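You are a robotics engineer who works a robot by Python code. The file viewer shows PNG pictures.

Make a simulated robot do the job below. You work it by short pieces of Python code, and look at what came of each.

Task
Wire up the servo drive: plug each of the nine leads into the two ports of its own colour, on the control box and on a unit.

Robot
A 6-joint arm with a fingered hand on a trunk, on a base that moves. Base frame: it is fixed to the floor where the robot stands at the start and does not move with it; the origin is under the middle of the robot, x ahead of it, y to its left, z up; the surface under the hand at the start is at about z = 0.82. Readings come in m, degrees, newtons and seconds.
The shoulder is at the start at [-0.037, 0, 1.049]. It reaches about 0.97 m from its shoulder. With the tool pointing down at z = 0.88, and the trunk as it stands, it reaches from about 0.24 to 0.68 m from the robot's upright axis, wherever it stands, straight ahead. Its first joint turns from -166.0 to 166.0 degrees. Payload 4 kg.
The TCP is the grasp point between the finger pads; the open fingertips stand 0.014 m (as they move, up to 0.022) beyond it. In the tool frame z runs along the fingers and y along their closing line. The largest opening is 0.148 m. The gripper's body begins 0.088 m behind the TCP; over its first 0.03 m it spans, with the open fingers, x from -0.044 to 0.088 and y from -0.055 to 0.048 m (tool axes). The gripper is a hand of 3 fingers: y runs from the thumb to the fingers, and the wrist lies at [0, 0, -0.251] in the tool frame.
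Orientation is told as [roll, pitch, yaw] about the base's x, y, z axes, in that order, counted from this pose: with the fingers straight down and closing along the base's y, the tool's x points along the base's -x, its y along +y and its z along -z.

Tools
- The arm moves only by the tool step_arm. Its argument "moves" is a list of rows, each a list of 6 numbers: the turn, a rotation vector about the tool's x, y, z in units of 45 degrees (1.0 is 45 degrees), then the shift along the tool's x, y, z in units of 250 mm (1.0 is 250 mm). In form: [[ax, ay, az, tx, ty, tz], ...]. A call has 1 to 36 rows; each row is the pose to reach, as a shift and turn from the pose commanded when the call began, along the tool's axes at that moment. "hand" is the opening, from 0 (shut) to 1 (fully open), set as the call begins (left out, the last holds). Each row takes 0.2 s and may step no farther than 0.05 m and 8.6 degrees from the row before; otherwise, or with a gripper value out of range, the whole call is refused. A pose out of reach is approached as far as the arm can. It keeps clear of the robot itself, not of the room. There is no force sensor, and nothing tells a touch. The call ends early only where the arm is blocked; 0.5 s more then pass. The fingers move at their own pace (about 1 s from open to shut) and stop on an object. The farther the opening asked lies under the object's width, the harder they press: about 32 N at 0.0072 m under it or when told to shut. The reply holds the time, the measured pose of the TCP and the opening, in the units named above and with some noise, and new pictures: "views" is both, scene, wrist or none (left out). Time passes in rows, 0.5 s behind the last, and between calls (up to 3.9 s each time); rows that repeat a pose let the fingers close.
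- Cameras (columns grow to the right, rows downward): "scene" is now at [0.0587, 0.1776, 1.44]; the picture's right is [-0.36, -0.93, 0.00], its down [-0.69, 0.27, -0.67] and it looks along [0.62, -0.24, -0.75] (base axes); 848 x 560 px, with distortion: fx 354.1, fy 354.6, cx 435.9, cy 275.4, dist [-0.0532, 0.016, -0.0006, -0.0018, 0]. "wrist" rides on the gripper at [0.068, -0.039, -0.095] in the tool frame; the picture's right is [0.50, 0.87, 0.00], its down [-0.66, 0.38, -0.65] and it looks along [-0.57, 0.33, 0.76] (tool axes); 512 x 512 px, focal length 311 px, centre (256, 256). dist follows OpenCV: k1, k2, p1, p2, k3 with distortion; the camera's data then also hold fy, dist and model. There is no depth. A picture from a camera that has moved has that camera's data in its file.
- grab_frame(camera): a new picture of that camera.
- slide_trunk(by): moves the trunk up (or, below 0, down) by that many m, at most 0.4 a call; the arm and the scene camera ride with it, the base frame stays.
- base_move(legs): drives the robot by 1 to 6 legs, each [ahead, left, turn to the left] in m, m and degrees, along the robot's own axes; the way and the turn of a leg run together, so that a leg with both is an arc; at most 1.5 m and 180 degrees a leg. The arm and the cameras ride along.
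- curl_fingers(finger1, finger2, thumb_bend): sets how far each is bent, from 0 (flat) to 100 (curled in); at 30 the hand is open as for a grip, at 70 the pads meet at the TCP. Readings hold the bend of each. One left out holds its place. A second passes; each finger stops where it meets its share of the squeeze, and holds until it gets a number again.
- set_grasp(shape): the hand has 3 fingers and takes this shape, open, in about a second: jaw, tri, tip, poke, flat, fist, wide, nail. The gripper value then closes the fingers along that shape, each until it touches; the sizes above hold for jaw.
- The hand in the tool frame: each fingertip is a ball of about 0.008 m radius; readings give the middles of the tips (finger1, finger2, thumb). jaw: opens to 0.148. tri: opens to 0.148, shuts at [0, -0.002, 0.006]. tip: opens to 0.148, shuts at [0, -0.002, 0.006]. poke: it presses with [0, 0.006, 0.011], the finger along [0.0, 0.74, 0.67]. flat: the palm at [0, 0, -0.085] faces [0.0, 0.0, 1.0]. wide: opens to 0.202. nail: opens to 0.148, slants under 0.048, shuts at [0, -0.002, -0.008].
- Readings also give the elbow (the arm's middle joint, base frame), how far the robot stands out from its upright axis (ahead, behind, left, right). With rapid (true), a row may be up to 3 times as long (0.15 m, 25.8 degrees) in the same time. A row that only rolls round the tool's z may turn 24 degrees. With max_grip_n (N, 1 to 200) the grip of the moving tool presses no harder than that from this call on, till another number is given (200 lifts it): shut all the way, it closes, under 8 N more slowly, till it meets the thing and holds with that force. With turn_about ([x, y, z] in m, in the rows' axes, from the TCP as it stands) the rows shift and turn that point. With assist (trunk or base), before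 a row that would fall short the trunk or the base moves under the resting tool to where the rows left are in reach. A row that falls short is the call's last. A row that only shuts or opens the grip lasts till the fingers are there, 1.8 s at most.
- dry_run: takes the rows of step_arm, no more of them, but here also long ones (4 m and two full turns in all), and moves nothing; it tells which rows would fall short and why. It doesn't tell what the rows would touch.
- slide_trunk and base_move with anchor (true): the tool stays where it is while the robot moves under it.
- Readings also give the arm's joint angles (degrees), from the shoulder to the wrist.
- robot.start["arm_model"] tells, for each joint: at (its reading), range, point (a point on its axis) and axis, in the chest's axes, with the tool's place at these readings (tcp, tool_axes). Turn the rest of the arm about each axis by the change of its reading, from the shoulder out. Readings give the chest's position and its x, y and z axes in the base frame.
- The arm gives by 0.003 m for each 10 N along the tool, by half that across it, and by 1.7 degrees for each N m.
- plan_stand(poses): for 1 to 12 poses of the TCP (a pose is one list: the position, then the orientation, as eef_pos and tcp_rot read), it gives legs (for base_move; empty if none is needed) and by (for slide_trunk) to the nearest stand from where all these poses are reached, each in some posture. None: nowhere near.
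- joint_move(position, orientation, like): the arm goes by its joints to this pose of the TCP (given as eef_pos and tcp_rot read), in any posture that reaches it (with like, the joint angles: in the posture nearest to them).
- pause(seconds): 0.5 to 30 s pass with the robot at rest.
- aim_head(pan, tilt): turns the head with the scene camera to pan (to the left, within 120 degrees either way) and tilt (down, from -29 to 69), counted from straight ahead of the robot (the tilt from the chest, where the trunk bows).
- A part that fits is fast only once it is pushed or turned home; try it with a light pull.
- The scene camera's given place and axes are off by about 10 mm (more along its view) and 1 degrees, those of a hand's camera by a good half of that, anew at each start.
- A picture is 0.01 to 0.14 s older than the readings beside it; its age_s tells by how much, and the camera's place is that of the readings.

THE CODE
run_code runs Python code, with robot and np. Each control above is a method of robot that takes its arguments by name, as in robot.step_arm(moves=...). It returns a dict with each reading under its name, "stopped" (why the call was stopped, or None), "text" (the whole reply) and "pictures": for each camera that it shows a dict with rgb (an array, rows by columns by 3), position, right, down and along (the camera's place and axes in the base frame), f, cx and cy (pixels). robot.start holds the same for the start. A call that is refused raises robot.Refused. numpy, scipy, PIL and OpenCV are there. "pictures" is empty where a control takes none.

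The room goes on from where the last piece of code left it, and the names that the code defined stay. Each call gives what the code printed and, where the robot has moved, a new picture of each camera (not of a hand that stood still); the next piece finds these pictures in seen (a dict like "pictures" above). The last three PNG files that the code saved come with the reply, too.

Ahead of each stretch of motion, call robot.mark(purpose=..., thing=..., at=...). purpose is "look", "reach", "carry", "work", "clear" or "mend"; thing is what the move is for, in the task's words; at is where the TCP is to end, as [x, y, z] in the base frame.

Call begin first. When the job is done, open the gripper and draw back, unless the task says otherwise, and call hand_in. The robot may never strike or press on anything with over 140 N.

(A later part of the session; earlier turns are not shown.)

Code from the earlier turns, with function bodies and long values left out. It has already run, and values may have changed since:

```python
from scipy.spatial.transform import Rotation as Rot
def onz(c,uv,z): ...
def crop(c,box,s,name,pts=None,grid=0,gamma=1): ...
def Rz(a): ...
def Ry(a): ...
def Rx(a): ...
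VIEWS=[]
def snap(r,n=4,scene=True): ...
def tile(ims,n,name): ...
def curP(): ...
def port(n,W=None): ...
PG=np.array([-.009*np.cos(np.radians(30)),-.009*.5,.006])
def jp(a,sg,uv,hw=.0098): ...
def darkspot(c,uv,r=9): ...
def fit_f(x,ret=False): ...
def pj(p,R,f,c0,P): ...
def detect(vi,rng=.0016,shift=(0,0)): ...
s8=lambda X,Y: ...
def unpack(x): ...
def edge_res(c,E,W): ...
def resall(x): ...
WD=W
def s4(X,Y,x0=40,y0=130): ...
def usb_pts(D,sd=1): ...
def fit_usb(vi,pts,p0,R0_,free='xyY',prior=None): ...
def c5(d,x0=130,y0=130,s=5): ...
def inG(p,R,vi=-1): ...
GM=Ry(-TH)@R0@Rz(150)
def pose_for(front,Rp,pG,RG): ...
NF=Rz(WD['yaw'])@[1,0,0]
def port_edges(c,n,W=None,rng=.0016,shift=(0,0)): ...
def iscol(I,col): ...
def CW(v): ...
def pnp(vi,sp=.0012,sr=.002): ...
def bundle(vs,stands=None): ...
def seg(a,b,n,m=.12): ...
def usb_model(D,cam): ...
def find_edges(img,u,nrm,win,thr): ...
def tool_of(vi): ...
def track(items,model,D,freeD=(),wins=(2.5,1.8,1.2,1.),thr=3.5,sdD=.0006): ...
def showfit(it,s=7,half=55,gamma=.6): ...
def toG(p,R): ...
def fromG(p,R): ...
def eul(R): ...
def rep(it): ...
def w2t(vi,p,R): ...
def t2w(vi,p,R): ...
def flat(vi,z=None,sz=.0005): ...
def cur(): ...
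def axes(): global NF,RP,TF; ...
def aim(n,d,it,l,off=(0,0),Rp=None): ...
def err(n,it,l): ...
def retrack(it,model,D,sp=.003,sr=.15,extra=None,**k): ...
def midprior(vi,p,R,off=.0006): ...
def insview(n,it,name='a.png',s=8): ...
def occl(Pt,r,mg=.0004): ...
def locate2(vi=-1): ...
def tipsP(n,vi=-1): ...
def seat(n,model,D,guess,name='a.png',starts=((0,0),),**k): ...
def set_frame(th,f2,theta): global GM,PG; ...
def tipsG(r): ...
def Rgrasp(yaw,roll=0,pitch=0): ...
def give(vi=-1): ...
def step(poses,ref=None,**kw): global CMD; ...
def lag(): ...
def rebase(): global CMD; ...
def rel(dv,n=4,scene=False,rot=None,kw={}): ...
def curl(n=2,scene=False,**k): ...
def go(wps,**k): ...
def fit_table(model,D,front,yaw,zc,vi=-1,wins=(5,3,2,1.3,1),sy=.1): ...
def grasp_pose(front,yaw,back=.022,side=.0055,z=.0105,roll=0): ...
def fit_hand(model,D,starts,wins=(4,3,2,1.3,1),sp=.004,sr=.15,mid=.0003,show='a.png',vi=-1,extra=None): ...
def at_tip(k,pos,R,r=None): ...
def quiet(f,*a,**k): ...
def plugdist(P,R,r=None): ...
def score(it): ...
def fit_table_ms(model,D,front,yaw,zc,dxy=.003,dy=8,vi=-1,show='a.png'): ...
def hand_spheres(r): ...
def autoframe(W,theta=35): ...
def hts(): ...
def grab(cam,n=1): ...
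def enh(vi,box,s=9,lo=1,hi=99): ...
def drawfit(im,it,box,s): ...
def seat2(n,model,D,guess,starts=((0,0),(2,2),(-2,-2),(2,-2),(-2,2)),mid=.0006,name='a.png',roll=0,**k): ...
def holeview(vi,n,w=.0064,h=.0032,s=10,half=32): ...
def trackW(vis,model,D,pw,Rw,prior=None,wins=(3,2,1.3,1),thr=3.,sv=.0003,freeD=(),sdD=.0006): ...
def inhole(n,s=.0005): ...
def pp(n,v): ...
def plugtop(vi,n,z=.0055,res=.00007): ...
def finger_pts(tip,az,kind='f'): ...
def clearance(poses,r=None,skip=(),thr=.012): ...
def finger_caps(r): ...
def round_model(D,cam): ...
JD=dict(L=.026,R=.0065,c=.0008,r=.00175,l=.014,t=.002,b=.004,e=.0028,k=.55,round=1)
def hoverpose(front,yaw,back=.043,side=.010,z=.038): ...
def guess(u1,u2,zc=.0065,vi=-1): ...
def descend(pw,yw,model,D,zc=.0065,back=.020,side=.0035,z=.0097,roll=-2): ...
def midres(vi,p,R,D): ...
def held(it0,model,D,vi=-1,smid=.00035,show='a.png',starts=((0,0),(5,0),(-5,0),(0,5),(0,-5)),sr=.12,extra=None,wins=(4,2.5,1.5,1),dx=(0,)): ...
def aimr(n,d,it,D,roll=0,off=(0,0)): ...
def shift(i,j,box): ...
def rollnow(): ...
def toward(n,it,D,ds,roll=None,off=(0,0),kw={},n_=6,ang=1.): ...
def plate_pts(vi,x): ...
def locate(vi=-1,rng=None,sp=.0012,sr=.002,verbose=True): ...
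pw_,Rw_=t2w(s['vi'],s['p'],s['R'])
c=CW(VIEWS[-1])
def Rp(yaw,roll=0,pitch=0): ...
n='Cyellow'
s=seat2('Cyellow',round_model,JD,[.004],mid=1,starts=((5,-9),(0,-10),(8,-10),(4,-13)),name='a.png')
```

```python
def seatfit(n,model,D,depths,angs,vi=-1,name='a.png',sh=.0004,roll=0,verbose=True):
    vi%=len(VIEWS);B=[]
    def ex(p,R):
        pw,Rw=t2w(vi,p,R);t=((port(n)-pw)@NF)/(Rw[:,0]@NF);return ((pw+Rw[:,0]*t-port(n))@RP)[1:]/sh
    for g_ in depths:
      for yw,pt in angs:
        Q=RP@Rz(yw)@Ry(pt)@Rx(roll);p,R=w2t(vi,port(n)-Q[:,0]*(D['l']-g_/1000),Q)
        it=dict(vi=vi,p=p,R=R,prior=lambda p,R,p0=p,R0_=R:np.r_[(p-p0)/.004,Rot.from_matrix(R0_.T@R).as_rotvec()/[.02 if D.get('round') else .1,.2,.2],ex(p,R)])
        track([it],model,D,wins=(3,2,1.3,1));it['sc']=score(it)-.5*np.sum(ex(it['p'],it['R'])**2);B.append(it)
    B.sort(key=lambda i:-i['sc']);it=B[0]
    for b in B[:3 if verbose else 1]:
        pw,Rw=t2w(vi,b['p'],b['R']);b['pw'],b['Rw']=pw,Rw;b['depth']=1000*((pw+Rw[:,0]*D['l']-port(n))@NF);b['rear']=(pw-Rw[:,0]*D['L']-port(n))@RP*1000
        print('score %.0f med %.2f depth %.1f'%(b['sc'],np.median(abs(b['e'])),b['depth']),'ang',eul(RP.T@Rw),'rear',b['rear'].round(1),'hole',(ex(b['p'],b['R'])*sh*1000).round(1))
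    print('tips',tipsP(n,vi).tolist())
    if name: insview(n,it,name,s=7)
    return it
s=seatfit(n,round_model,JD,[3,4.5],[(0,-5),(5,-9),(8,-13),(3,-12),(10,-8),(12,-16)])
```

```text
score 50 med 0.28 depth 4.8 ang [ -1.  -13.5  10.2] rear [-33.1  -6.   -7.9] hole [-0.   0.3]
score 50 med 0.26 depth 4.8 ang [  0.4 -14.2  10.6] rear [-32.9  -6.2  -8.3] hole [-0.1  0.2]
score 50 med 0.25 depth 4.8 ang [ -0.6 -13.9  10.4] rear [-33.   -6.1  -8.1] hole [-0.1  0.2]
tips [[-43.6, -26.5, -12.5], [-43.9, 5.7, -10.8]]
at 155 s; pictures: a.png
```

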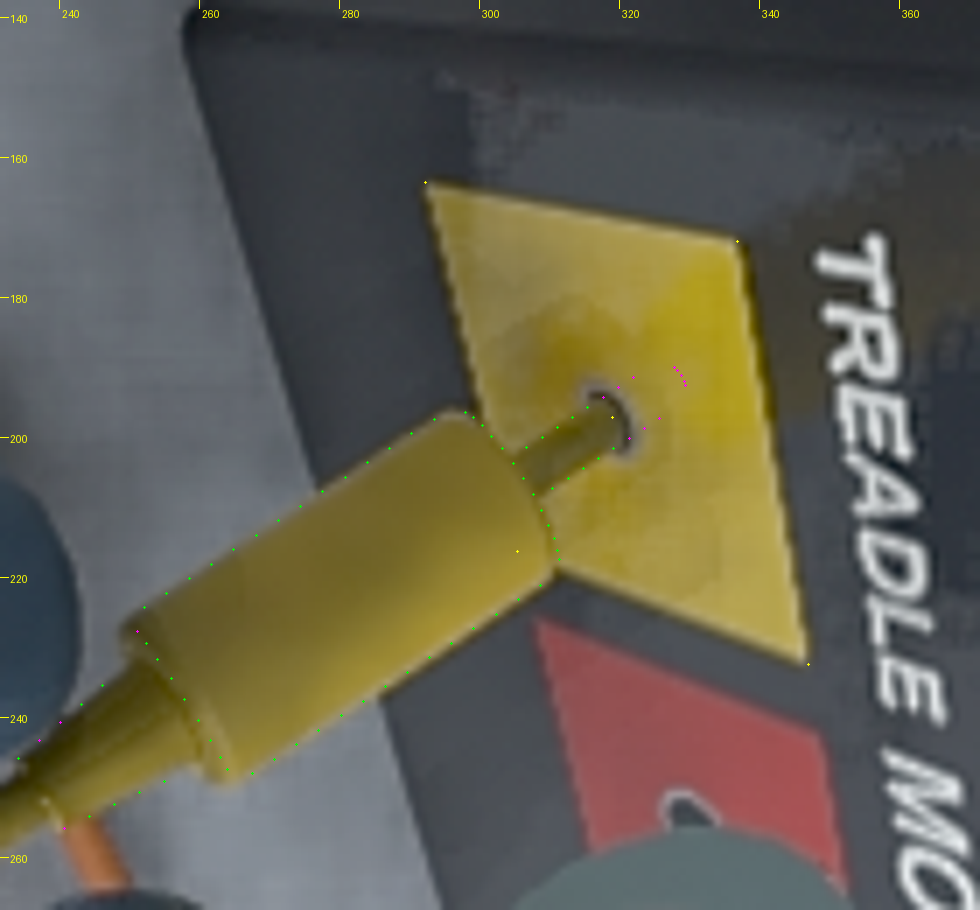

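```python
v=rel([(.8,-2,-1.5),(1.5,-4,-2.7)],n=1)
v=curl(finger2=76,n=6)
s=seatfit(n,round_model,JD,[3,4.5],[(0,-5),(5,-9),(8,-13),(3,-12),(10,-8),(12,-16)]);print(shift(85,len(VIEWS)-1,(180,209,207,230)))
```

```text
locate 94 {'Cyellow': 28, 'Cred': 17} [-0.66  0.71 -0.81] [ 0.01 -0.02 -0.01] 0.04
moved [ 2.6  -3.77 -3.42] asked [ 1.5 -4.  -2.7] lag [ 1.7  0.7 -1.2] tips [[-3.7, -19.6, -3.6], [0.5, 12.3, -1.9]]
(still moving for 2 frames)
locate 95 {'Cyellow': 29, 'Cred': 17} [-0.56  0.67 -0.78] [ 0.01 -0.01 -0.01] 0.04
bend [100.0, 74.0, 34.0] tips [[0.8, 2.0, 8.0], [-0.6, 13.2, -1.4]] lag [ 1.7  0.7 -1.1]
score 50 med 0.26 depth 4.1 ang [ 0.2 -3.5 -2.3] rear [-35.4   1.5  -2.2] hole [ 0.1 -0. ]
score 40 med 0.30 depth 4.0 ang [ 2.5 -7.3 -0.2] rear [-35.2   0.3  -4.6] hole [ 0.1 -0. ]
score 40 med 0.30 depth 3.8 ang [ 0.1 -6.4 -0.6] rear [-35.6   0.6  -3.9] hole [0.2 0. ]
tips [[-39.6, -8.4, -4.2], [-42.4, 2.6, -13.6]]
(array([-3.  , -1.25]), 0.87)
at 158 s; pictures: scene, wrist, a.png
```

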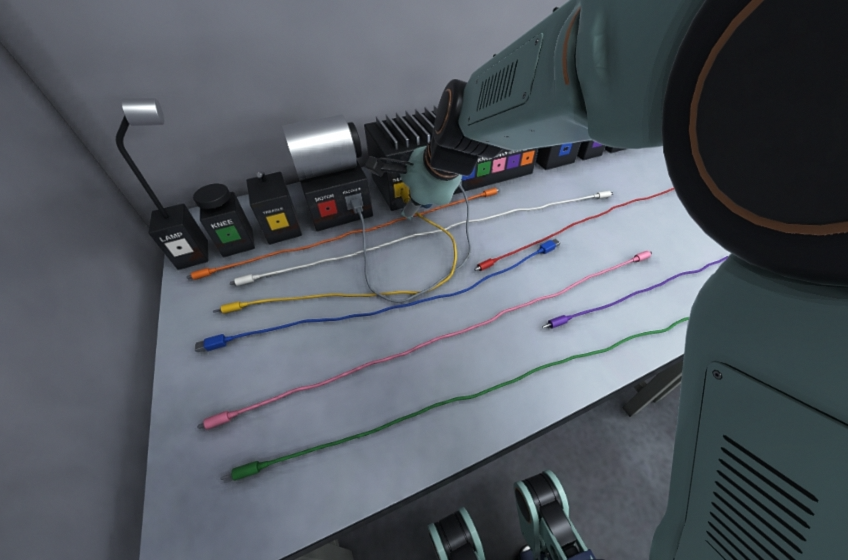

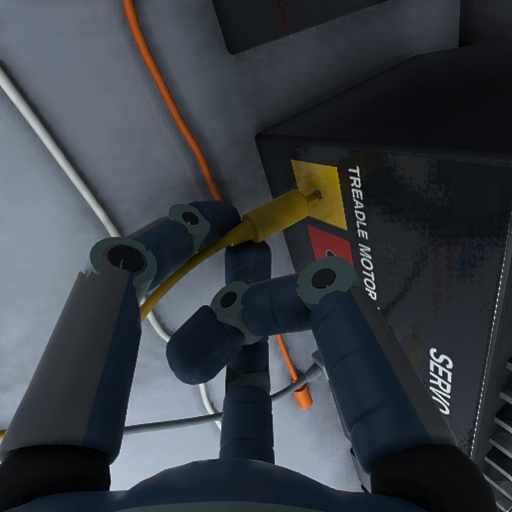

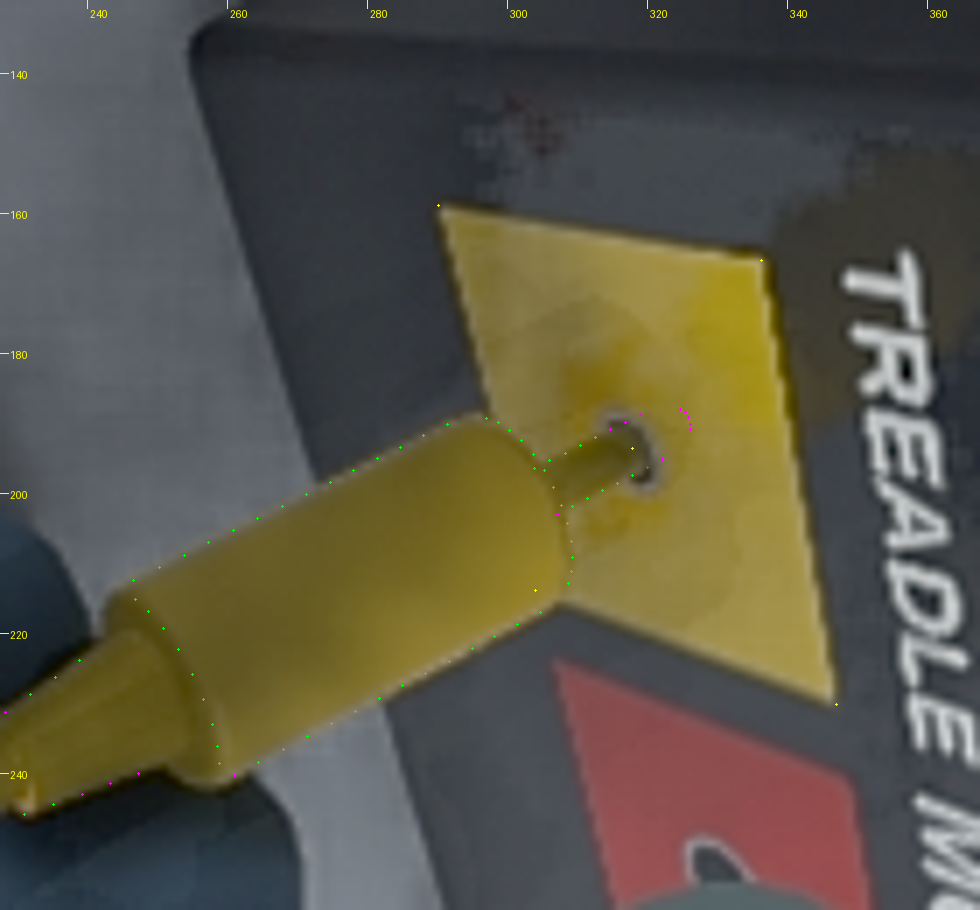

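```python
locate(94,verbose=False);s94=seatfit(n,round_model,JD,[4.5],[(5,-9),(8,-13),(12,-16)],vi=94,name=None)
v=curl(finger2=64.5,n=6)
s=seatfit(n,round_model,JD,[3,4.5],[(0,-5),(5,-9),(8,-13),(3,-12),(10,-8),(12,-16)])
```

```text
score 49 med 0.28 depth 4.8 ang [ -1.2 -13.8  11.3] rear [-32.9  -6.8  -8.1] hole [-0.2  0.2]
score 48 med 0.29 depth 4.8 ang [ -0.8 -13.9  11.4] rear [-32.8  -6.8  -8.1] hole [-0.2  0.2]
score 48 med 0.29 depth 4.9 ang [  0.1 -14.1  11.5] rear [-32.8  -6.9  -8.2] hole [-0.2  0.2]
tips [[-41.0, -30.3, -15.9], [-41.3, 1.9, -14.2]]
locate 96 {'Cyellow': 28, 'Cred': 17} [-0.61  0.62 -0.82] [ 0.01 -0.02 -0.01] 0.04
bend [100.0, 64.0, 34.0] tips [[-0.5, -15.1, -1.0], [-0.6, 12.6, -1.2]] lag [ 1.7  0.6 -1.2]
score 52 med 0.22 depth 3.2 ang [ -0.2 -11.8  12.7] rear [-34.6  -8.   -7.3] hole [-0.2  0.1]
score 52 med 0.22 depth 3.1 ang [ -0.4 -11.2  12.3] rear [-34.9  -7.8  -6.9] hole [-0.2  0.2]
score 51 med 0.19 depth 3.2 ang [ -0.4 -11.5  12.5] rear [-34.7  -7.9  -7.1] hole [-0.2  0.1]
tips [[-38.4, -25.4, -13.3], [-42.4, 1.9, -13.5]]
at 159 s; pictures: scene, wrist, a.png
```

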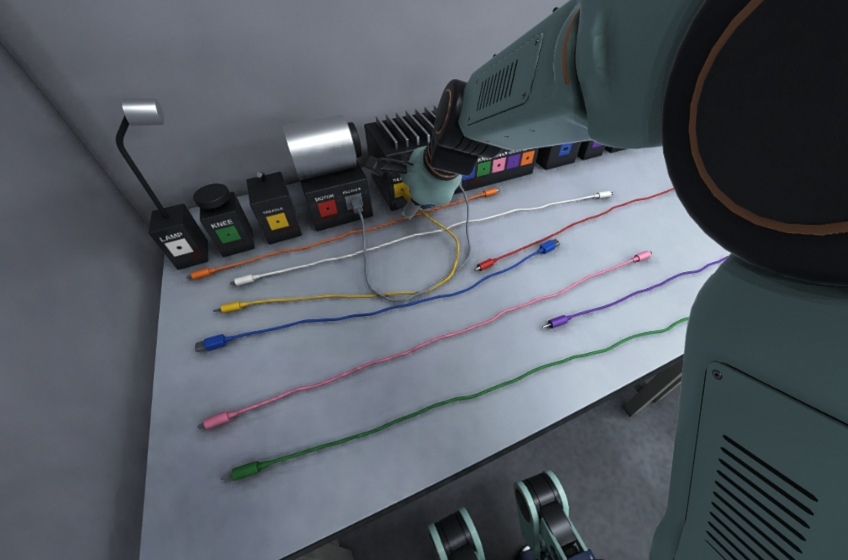

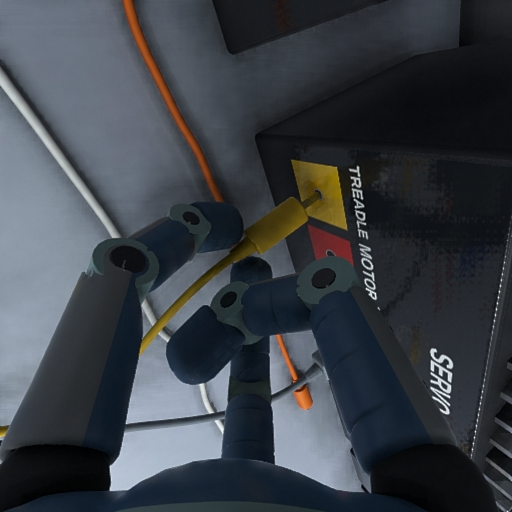

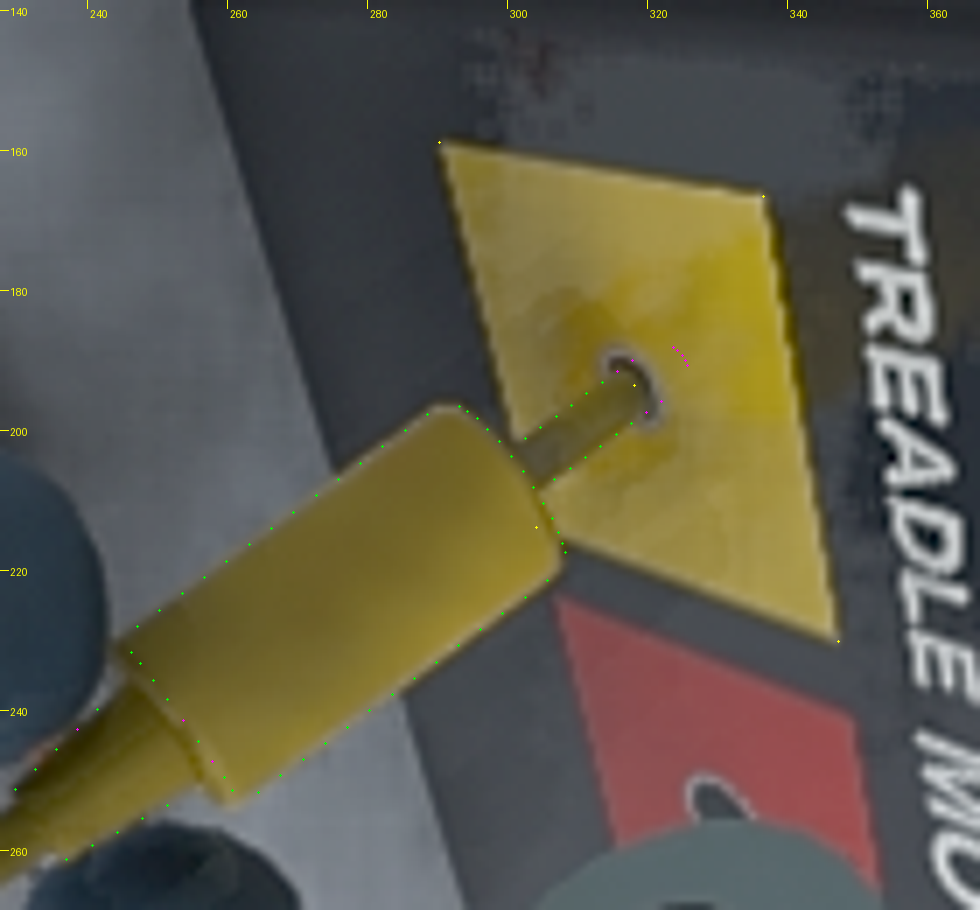

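```python
v=rel([(-.5,-1,2),(-1,-2.2,3.5)],n=4)
s=seatfit(n,round_model,JD,[3],[(8,-13),(12,-10),(14,-14)])
```

```text
locate 97 {'Cyellow': 28, 'Cred': 23} [1.71 1.06 0.03] [0.05 0.04 0.01] 0.05
moved [-1.49 -2.57  3.68] asked [-1.  -2.2  3.5] lag [ 1.2  0.2 -1.1] tips [[-1.6, -15.0, -2.0], [-0.6, 12.6, -1.2]]
score 26 med 0.31 depth 3.3 ang [ -0.4 -15.5  14. ] rear [-33.7  -9.   -9.3] hole [-0.5  0.4]
score 25 med 0.30 depth 3.3 ang [ -0.  -15.7  14.2] rear [-33.7  -9.   -9.4] hole [-0.5  0.4]
score 17 med 0.26 depth 2.6 ang [  0.4 -12.3   5.9] rear [-35.9  -4.4  -7.5] hole [-0.7  0.4]
tips [[-41.0, -28.1, -10.6], [-43.9, -0.7, -9.8]]
at 160 s; pictures: scene, wrist, a.png
```

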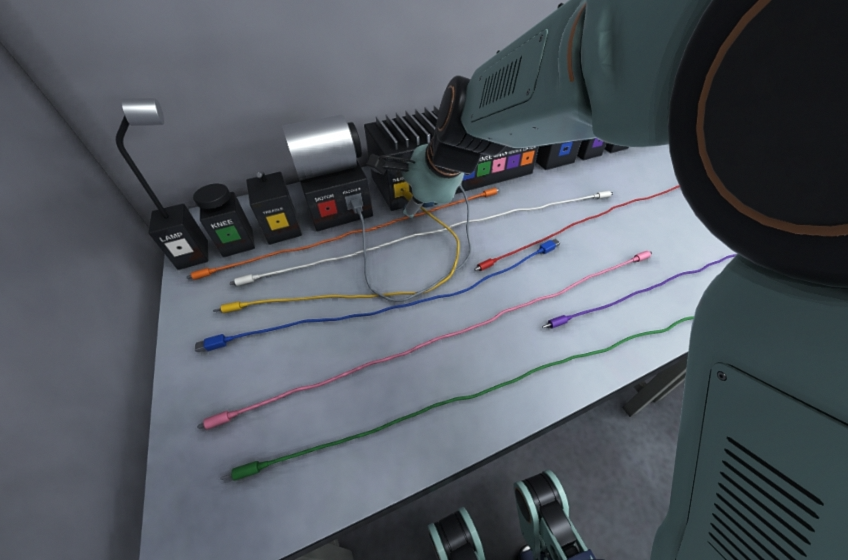

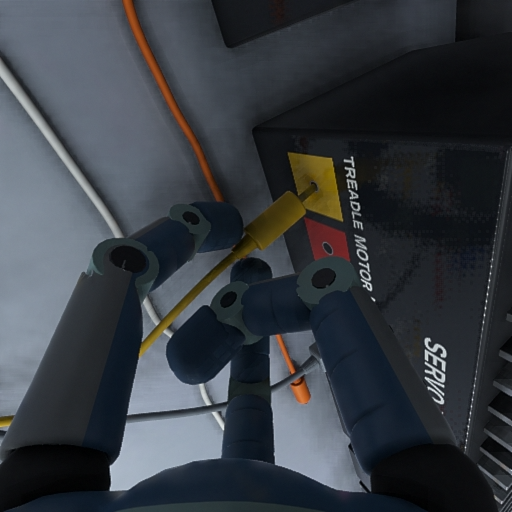

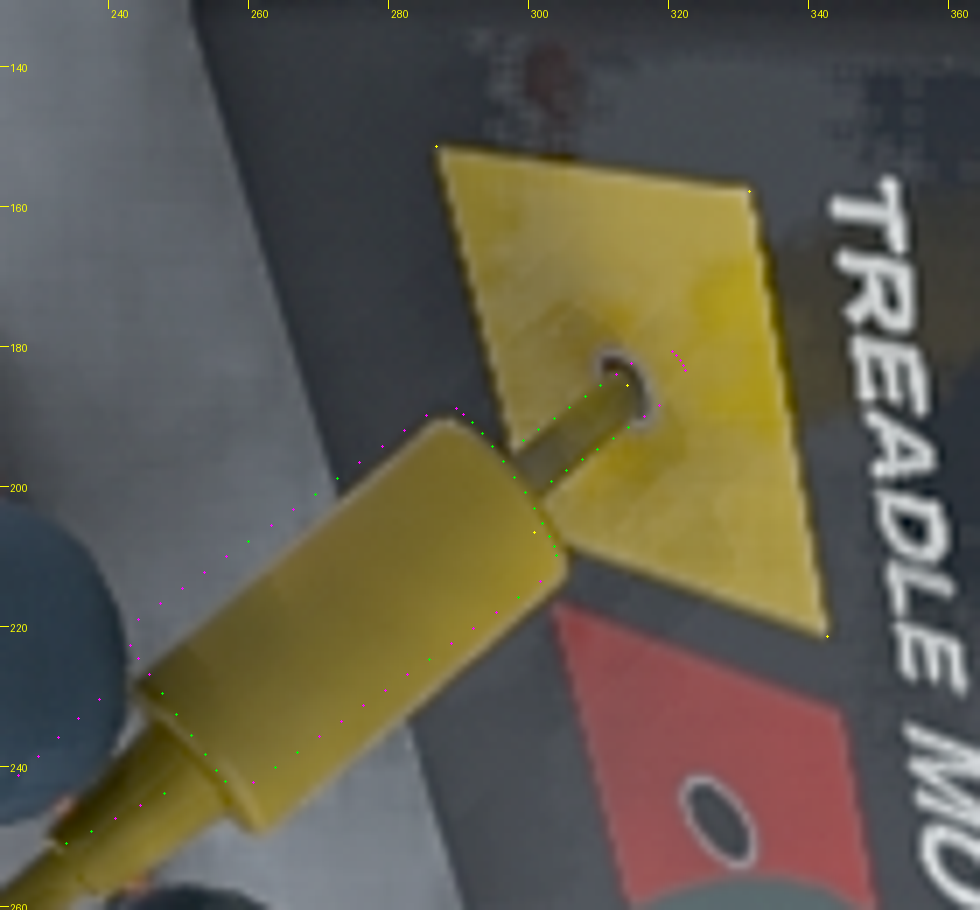

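```python
s=seatfit(n,round_model,JD,[2,3.2],[(18,-10),(20,-14),(23,-17),(22,-8),(17,-6)],name=None)
tile([insview(n,s,None,s=6),crop(VIEWS[-1]['w'],(180,180,320,310),6,None,gamma=.5,grid=20)],2,'a.png')
```

```text
score 50 med 0.25 depth 3.0 ang [ 0.  -9.7 16.9] rear [-34.3 -10.6  -5.9] hole [-0.2  0.3]
score 50 med 0.27 depth 3.0 ang [  0.2 -10.   17.1] rear [-34.2 -10.7  -6. ] hole [-0.2  0.3]
score 50 med 0.25 depth 2.4 ang [ 0.1 -8.6 16.3] rear [-35.2 -10.5  -5.3] hole [-0.2  0.3]
tips [[-41.0, -28.1, -10.6], [-43.9, -0.7, -9.8]]
at 160 s; pictures: a.png
```

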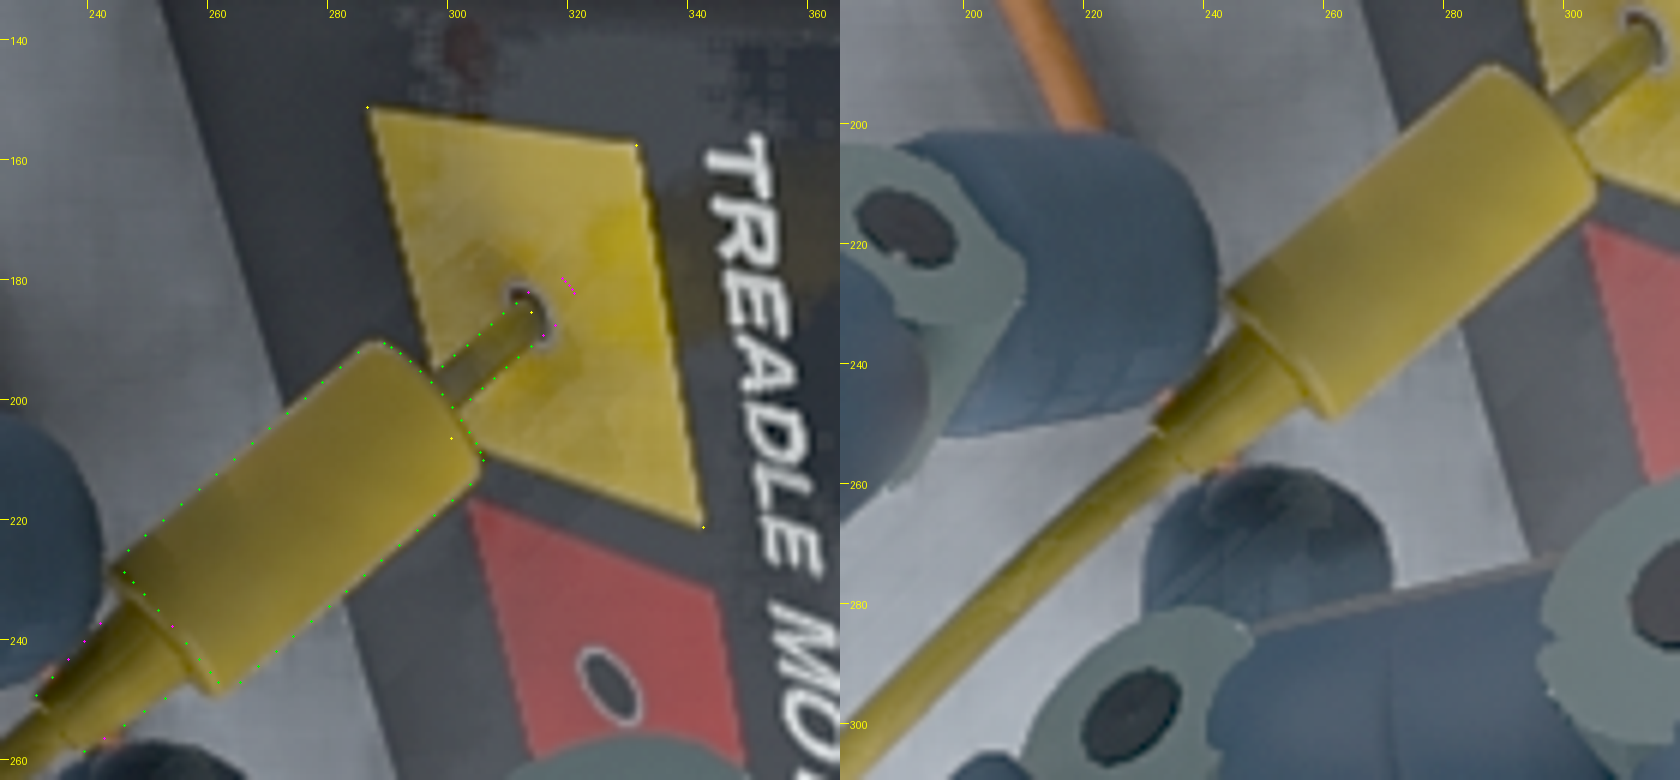

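```python
v=rel([(-.3,0,.6),(-.6,0,1.2)],n=1)
v=curl(finger2=70.5,n=6)
s=seatfit(n,round_model,JD,[2.5,4],[(4,-6),(8,-10),(12,-14),(16,-10),(12,-6),(6,-14)],name=None)
tile([insview(n,s,None,s=6),crop(VIEWS[-1]['w'],(180,180,320,310),6,None,gamma=.5,grid=20)],2,'a.png');print(shift(85,len(VIEWS)-1,(180,209,207,230)))
```

```text
locate 98 {'Cyellow': 27, 'Cred': 23} [0.71 0.1  0.21] [0.02 0.03 0.01] 0.04
moved [-1.37 -0.47  0.83] asked [-0.6  0.   1.2] lag [ 0.5 -0.3 -1.4] tips [[-1.6, -15.0, -2.0], [-0.6, 12.6, -1.2]]
locate 99 {'Cyellow': 27, 'Cred': 23} [0.63 0.05 0.2 ] [0.01 0.03 0.01] 0.05
bend [100.0, 70.0, 34.0] tips [[2.7, -4.7, 1.2], [-0.7, 13.0, -1.4]] lag [ 0.3 -0.4 -1.3]
score 54 med 0.19 depth 3.6 ang [ 0.2 -2.6  9.7] rear [-35.4  -6.3  -1.4] hole [-0.3  0.2]
score 54 med 0.20 depth 3.6 ang [ 0.7 -2.8  9.8] rear [-35.3  -6.3  -1.5] hole [-0.3  0.2]
score 46 med 0.22 depth 3.1 ang [ 0.7 -4.1 10.6] rear [-35.8  -7.   -2.3] hole [-0.3  0.3]
tips [[-39.7, -17.9, -6.5], [-45.5, -0.9, -9.1]]
(array([-2.875, -1.75 ]), 0.88)
at 162 s; pictures: scene, wrist, a.png
```

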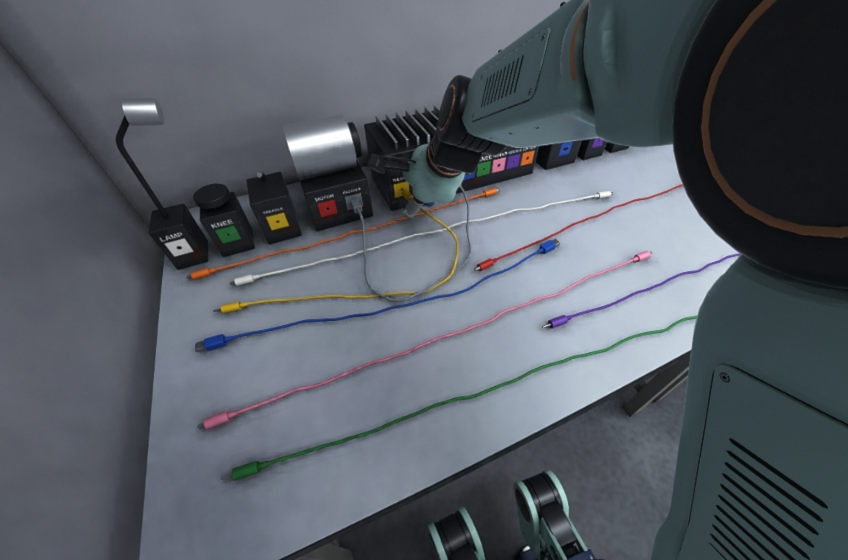

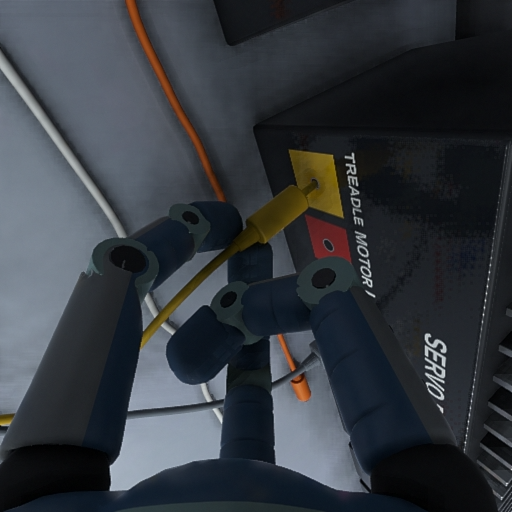

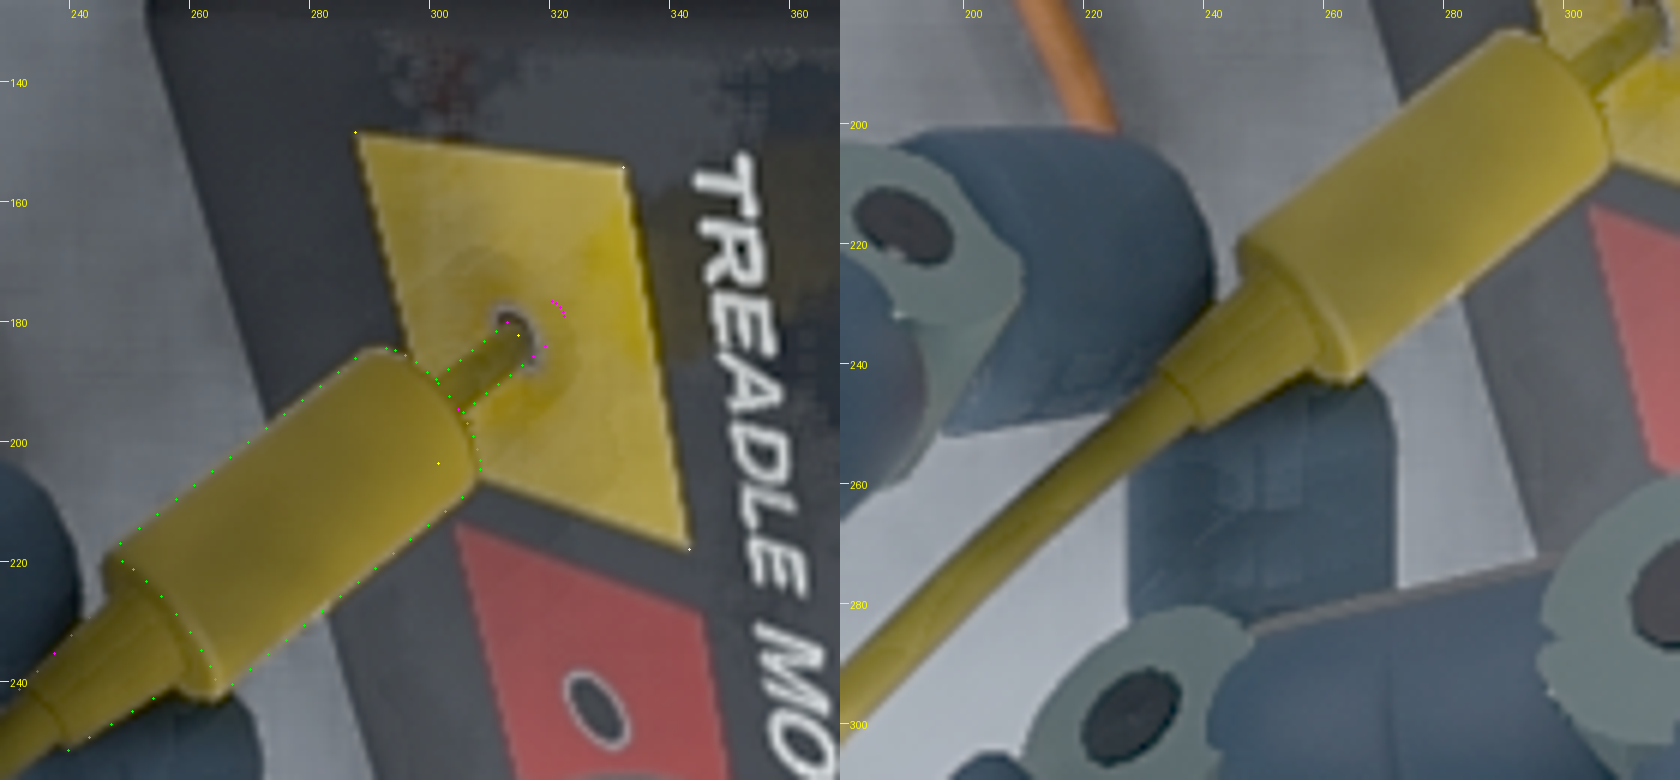

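```python
v=curl(finger2=72,n=4)
s=seatfit(n,round_model,JD,[3,4],[(4,-2),(8,-2),(8,2),(4,2),(10,-5)],name=None)
tile([insview(n,s,None,s=6),crop(VIEWS[-1]['w'],(180,180,320,310),6,None,gamma=.5,grid=20)],2,'a.png');print(shift(85,len(VIEWS)-1,(180,209,207,230)))
```

```text
locate 100 {'Cyellow': 27, 'Cred': 23} [0.67 0.11 0.17] [0.02 0.03 0.01] 0.04
bend [100.0, 72.0, 34.0] tips [[2.7, -0.7, 5.1], [-0.2, 12.8, -0.8]] lag [ 0.5 -0.4 -1.4]
score 54 med 0.18 depth 1.6 ang [-0.   4.3  3.7] rear [-37.8  -2.7   3. ] hole [-0.3  0.1]
score 48 med 0.24 depth 3.5 ang [-0.  -1.   7.3] rear [-35.7  -4.8  -0.4] hole [-0.2  0.2]
score 48 med 0.23 depth 3.6 ang [-0.1 -1.   7.3] rear [-35.7  -4.8  -0.4] hole [-0.2  0.2]
tips [[-40.1, -13.9, -2.6], [-44.8, -1.0, -8.5]]
(array([-2.5, -1.5]), 0.87)
at 163 s; pictures: scene, wrist, a.png
```

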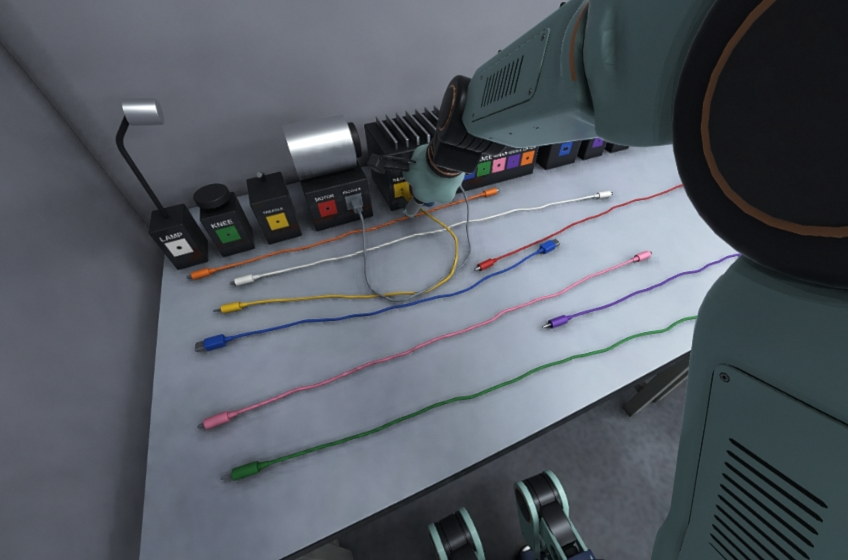

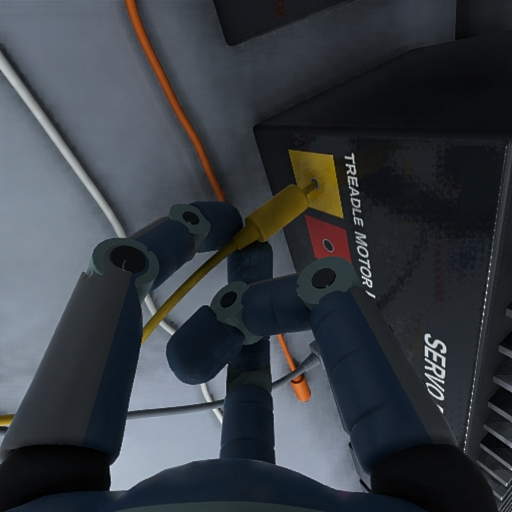

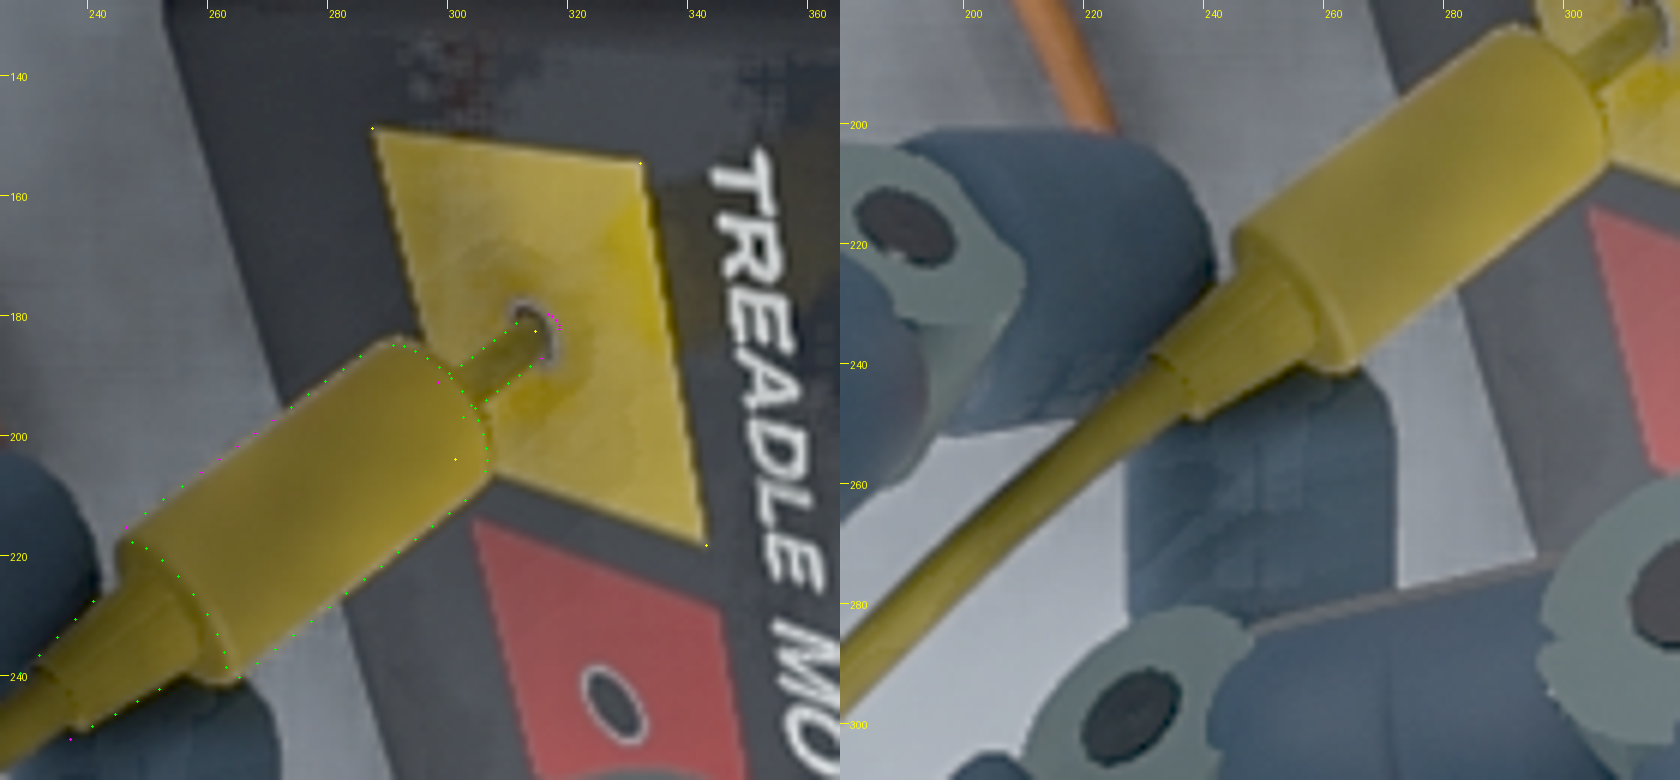

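```python
def at_mid(pos,R,r=None):
    T=np.array((r or VIEWS[-1]['r'])['fingertips'])[1:].mean(0);return np.array(pos)-R@(T-PG),R
def midP(n): return tipsP(n).mean(0)
def wview(n,s,name='a.png'): tile([insview(n,s,None,s=6),crop(VIEWS[-1]['w'],(180,170,320,300),6,None,gamma=.5,grid=20)],2,name)
def thumbpx(): return shift(85,len(VIEWS)-1,(180,209,207,230))
m=midP(n);print(m)
poses=[at_mid(pp(n,m+d),Rp(y)) for d,y in [((0,1.5,0),4),((.3,4,0),-1),((1.2,5,0),-4),((3,4.8,.3),-4),((5.5,4.2,.9),-4)]]
clearance(poses);r=step(poses);v=snap(r,6,False);locate();print('lag',lag(),thumbpx())
s=seatfit(n,round_model,JD,[3.5,5,7],[(0,0),(4,-4),(-4,4),(4,4),(-4,-4)],name=None);wview(n,s)
```

```text
[-42.45  -7.45  -5.55]
clearance mm: {}
locate 101 {'Cyellow': 31, 'Cred': 25} [ 0.15  0.86 -1.83] [0.06 0.01 0.  ] 0.1
lag [ 0.8 -0.2 -0.2] (array([-2.875, -1.625]), 0.92)
score 52 med 0.25 depth 4.1 ang [-0.2  5.6  1.6] rear [-35.3  -1.1   3.8] hole [-0.1  0.3]
score 51 med 0.21 depth 4.3 ang [-0.2  5.1  1.9] rear [-35.1  -1.3   3.3] hole [-0.1  0.2]
score 51 med 0.20 depth 4.5 ang [0.1 4.5 2.3] rear [-35.   -1.6   2.9] hole [-0.2  0.1]
tips [[-35.6, -9.9, -0.6], [-37.7, 4.9, -7.4]]
at 165 s; pictures: scene, wrist, a.png
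```

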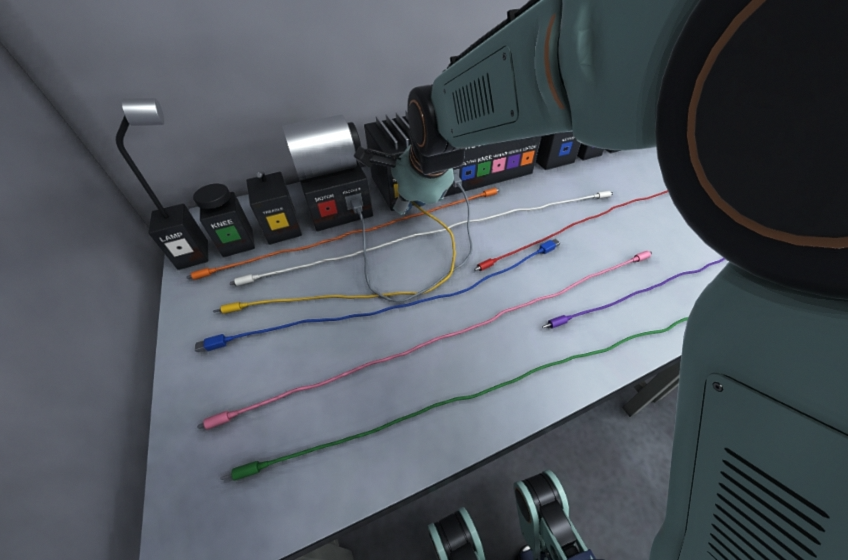

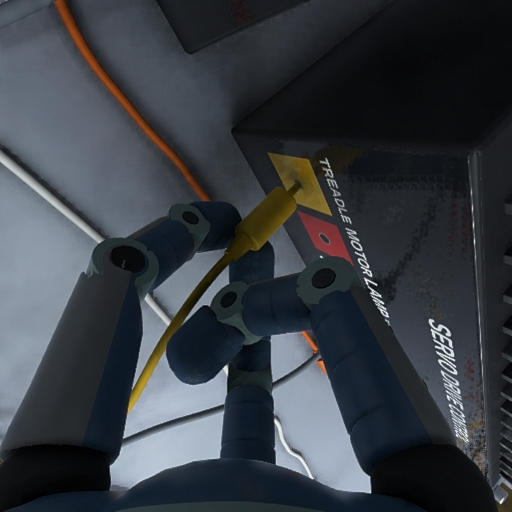

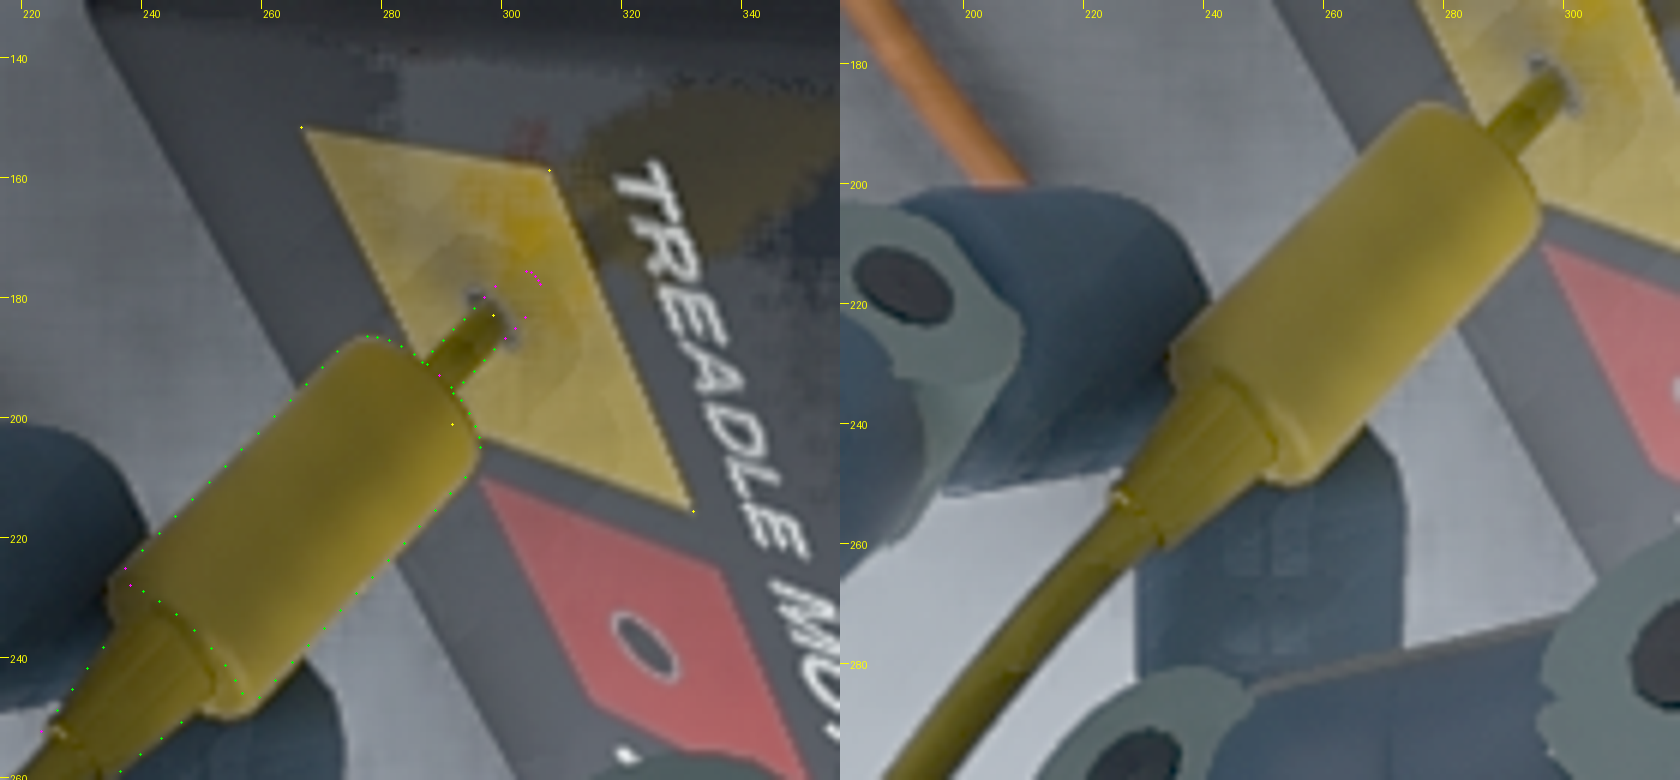

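```python
robot.mark(purpose='mend',thing='yellow lead, regrip of the plug in the control box',at=[float(x) for x in pp(n,(-30,0,0))])
v=curl(finger2=61.5,n=3)
s=seatfit(n,round_model,JD,[3,4.3],[(5,-9),(8,-13),(12,-10),(16,-10),(14,-15)],name=None);wview(n,s)
```

```text
locate 102 {'Cyellow': 31, 'Cred': 25} [ 0.16  0.86 -1.8 ] [0.06 0.01 0.01] 0.1
bend [100.0, 62.0, 34.0] tips [[-2.9, -19.6, -2.4], [-0.3, 14.0, -1.7]] lag [ 0.7 -0.2 -0.5]
score 47 med 0.23 depth 4.3 ang [0.6 1.  4.7] rear [-35.2  -3.    0.9] hole [-0.1  0.3]
score 47 med 0.23 depth 4.3 ang [0.9 0.9 4.7] rear [-35.2  -3.    0.8] hole [-0.1  0.3]
score 35 med 0.27 depth 3.3 ang [ 0.5 -3.1  7.4] rear [-35.9  -4.8  -1.8] hole [-0.1  0.2]
tips [[-42.6, -28.5, -8.3], [-37.8, 4.9, -7.7]]
at 166 s; pictures: scene, wrist, a.png
```

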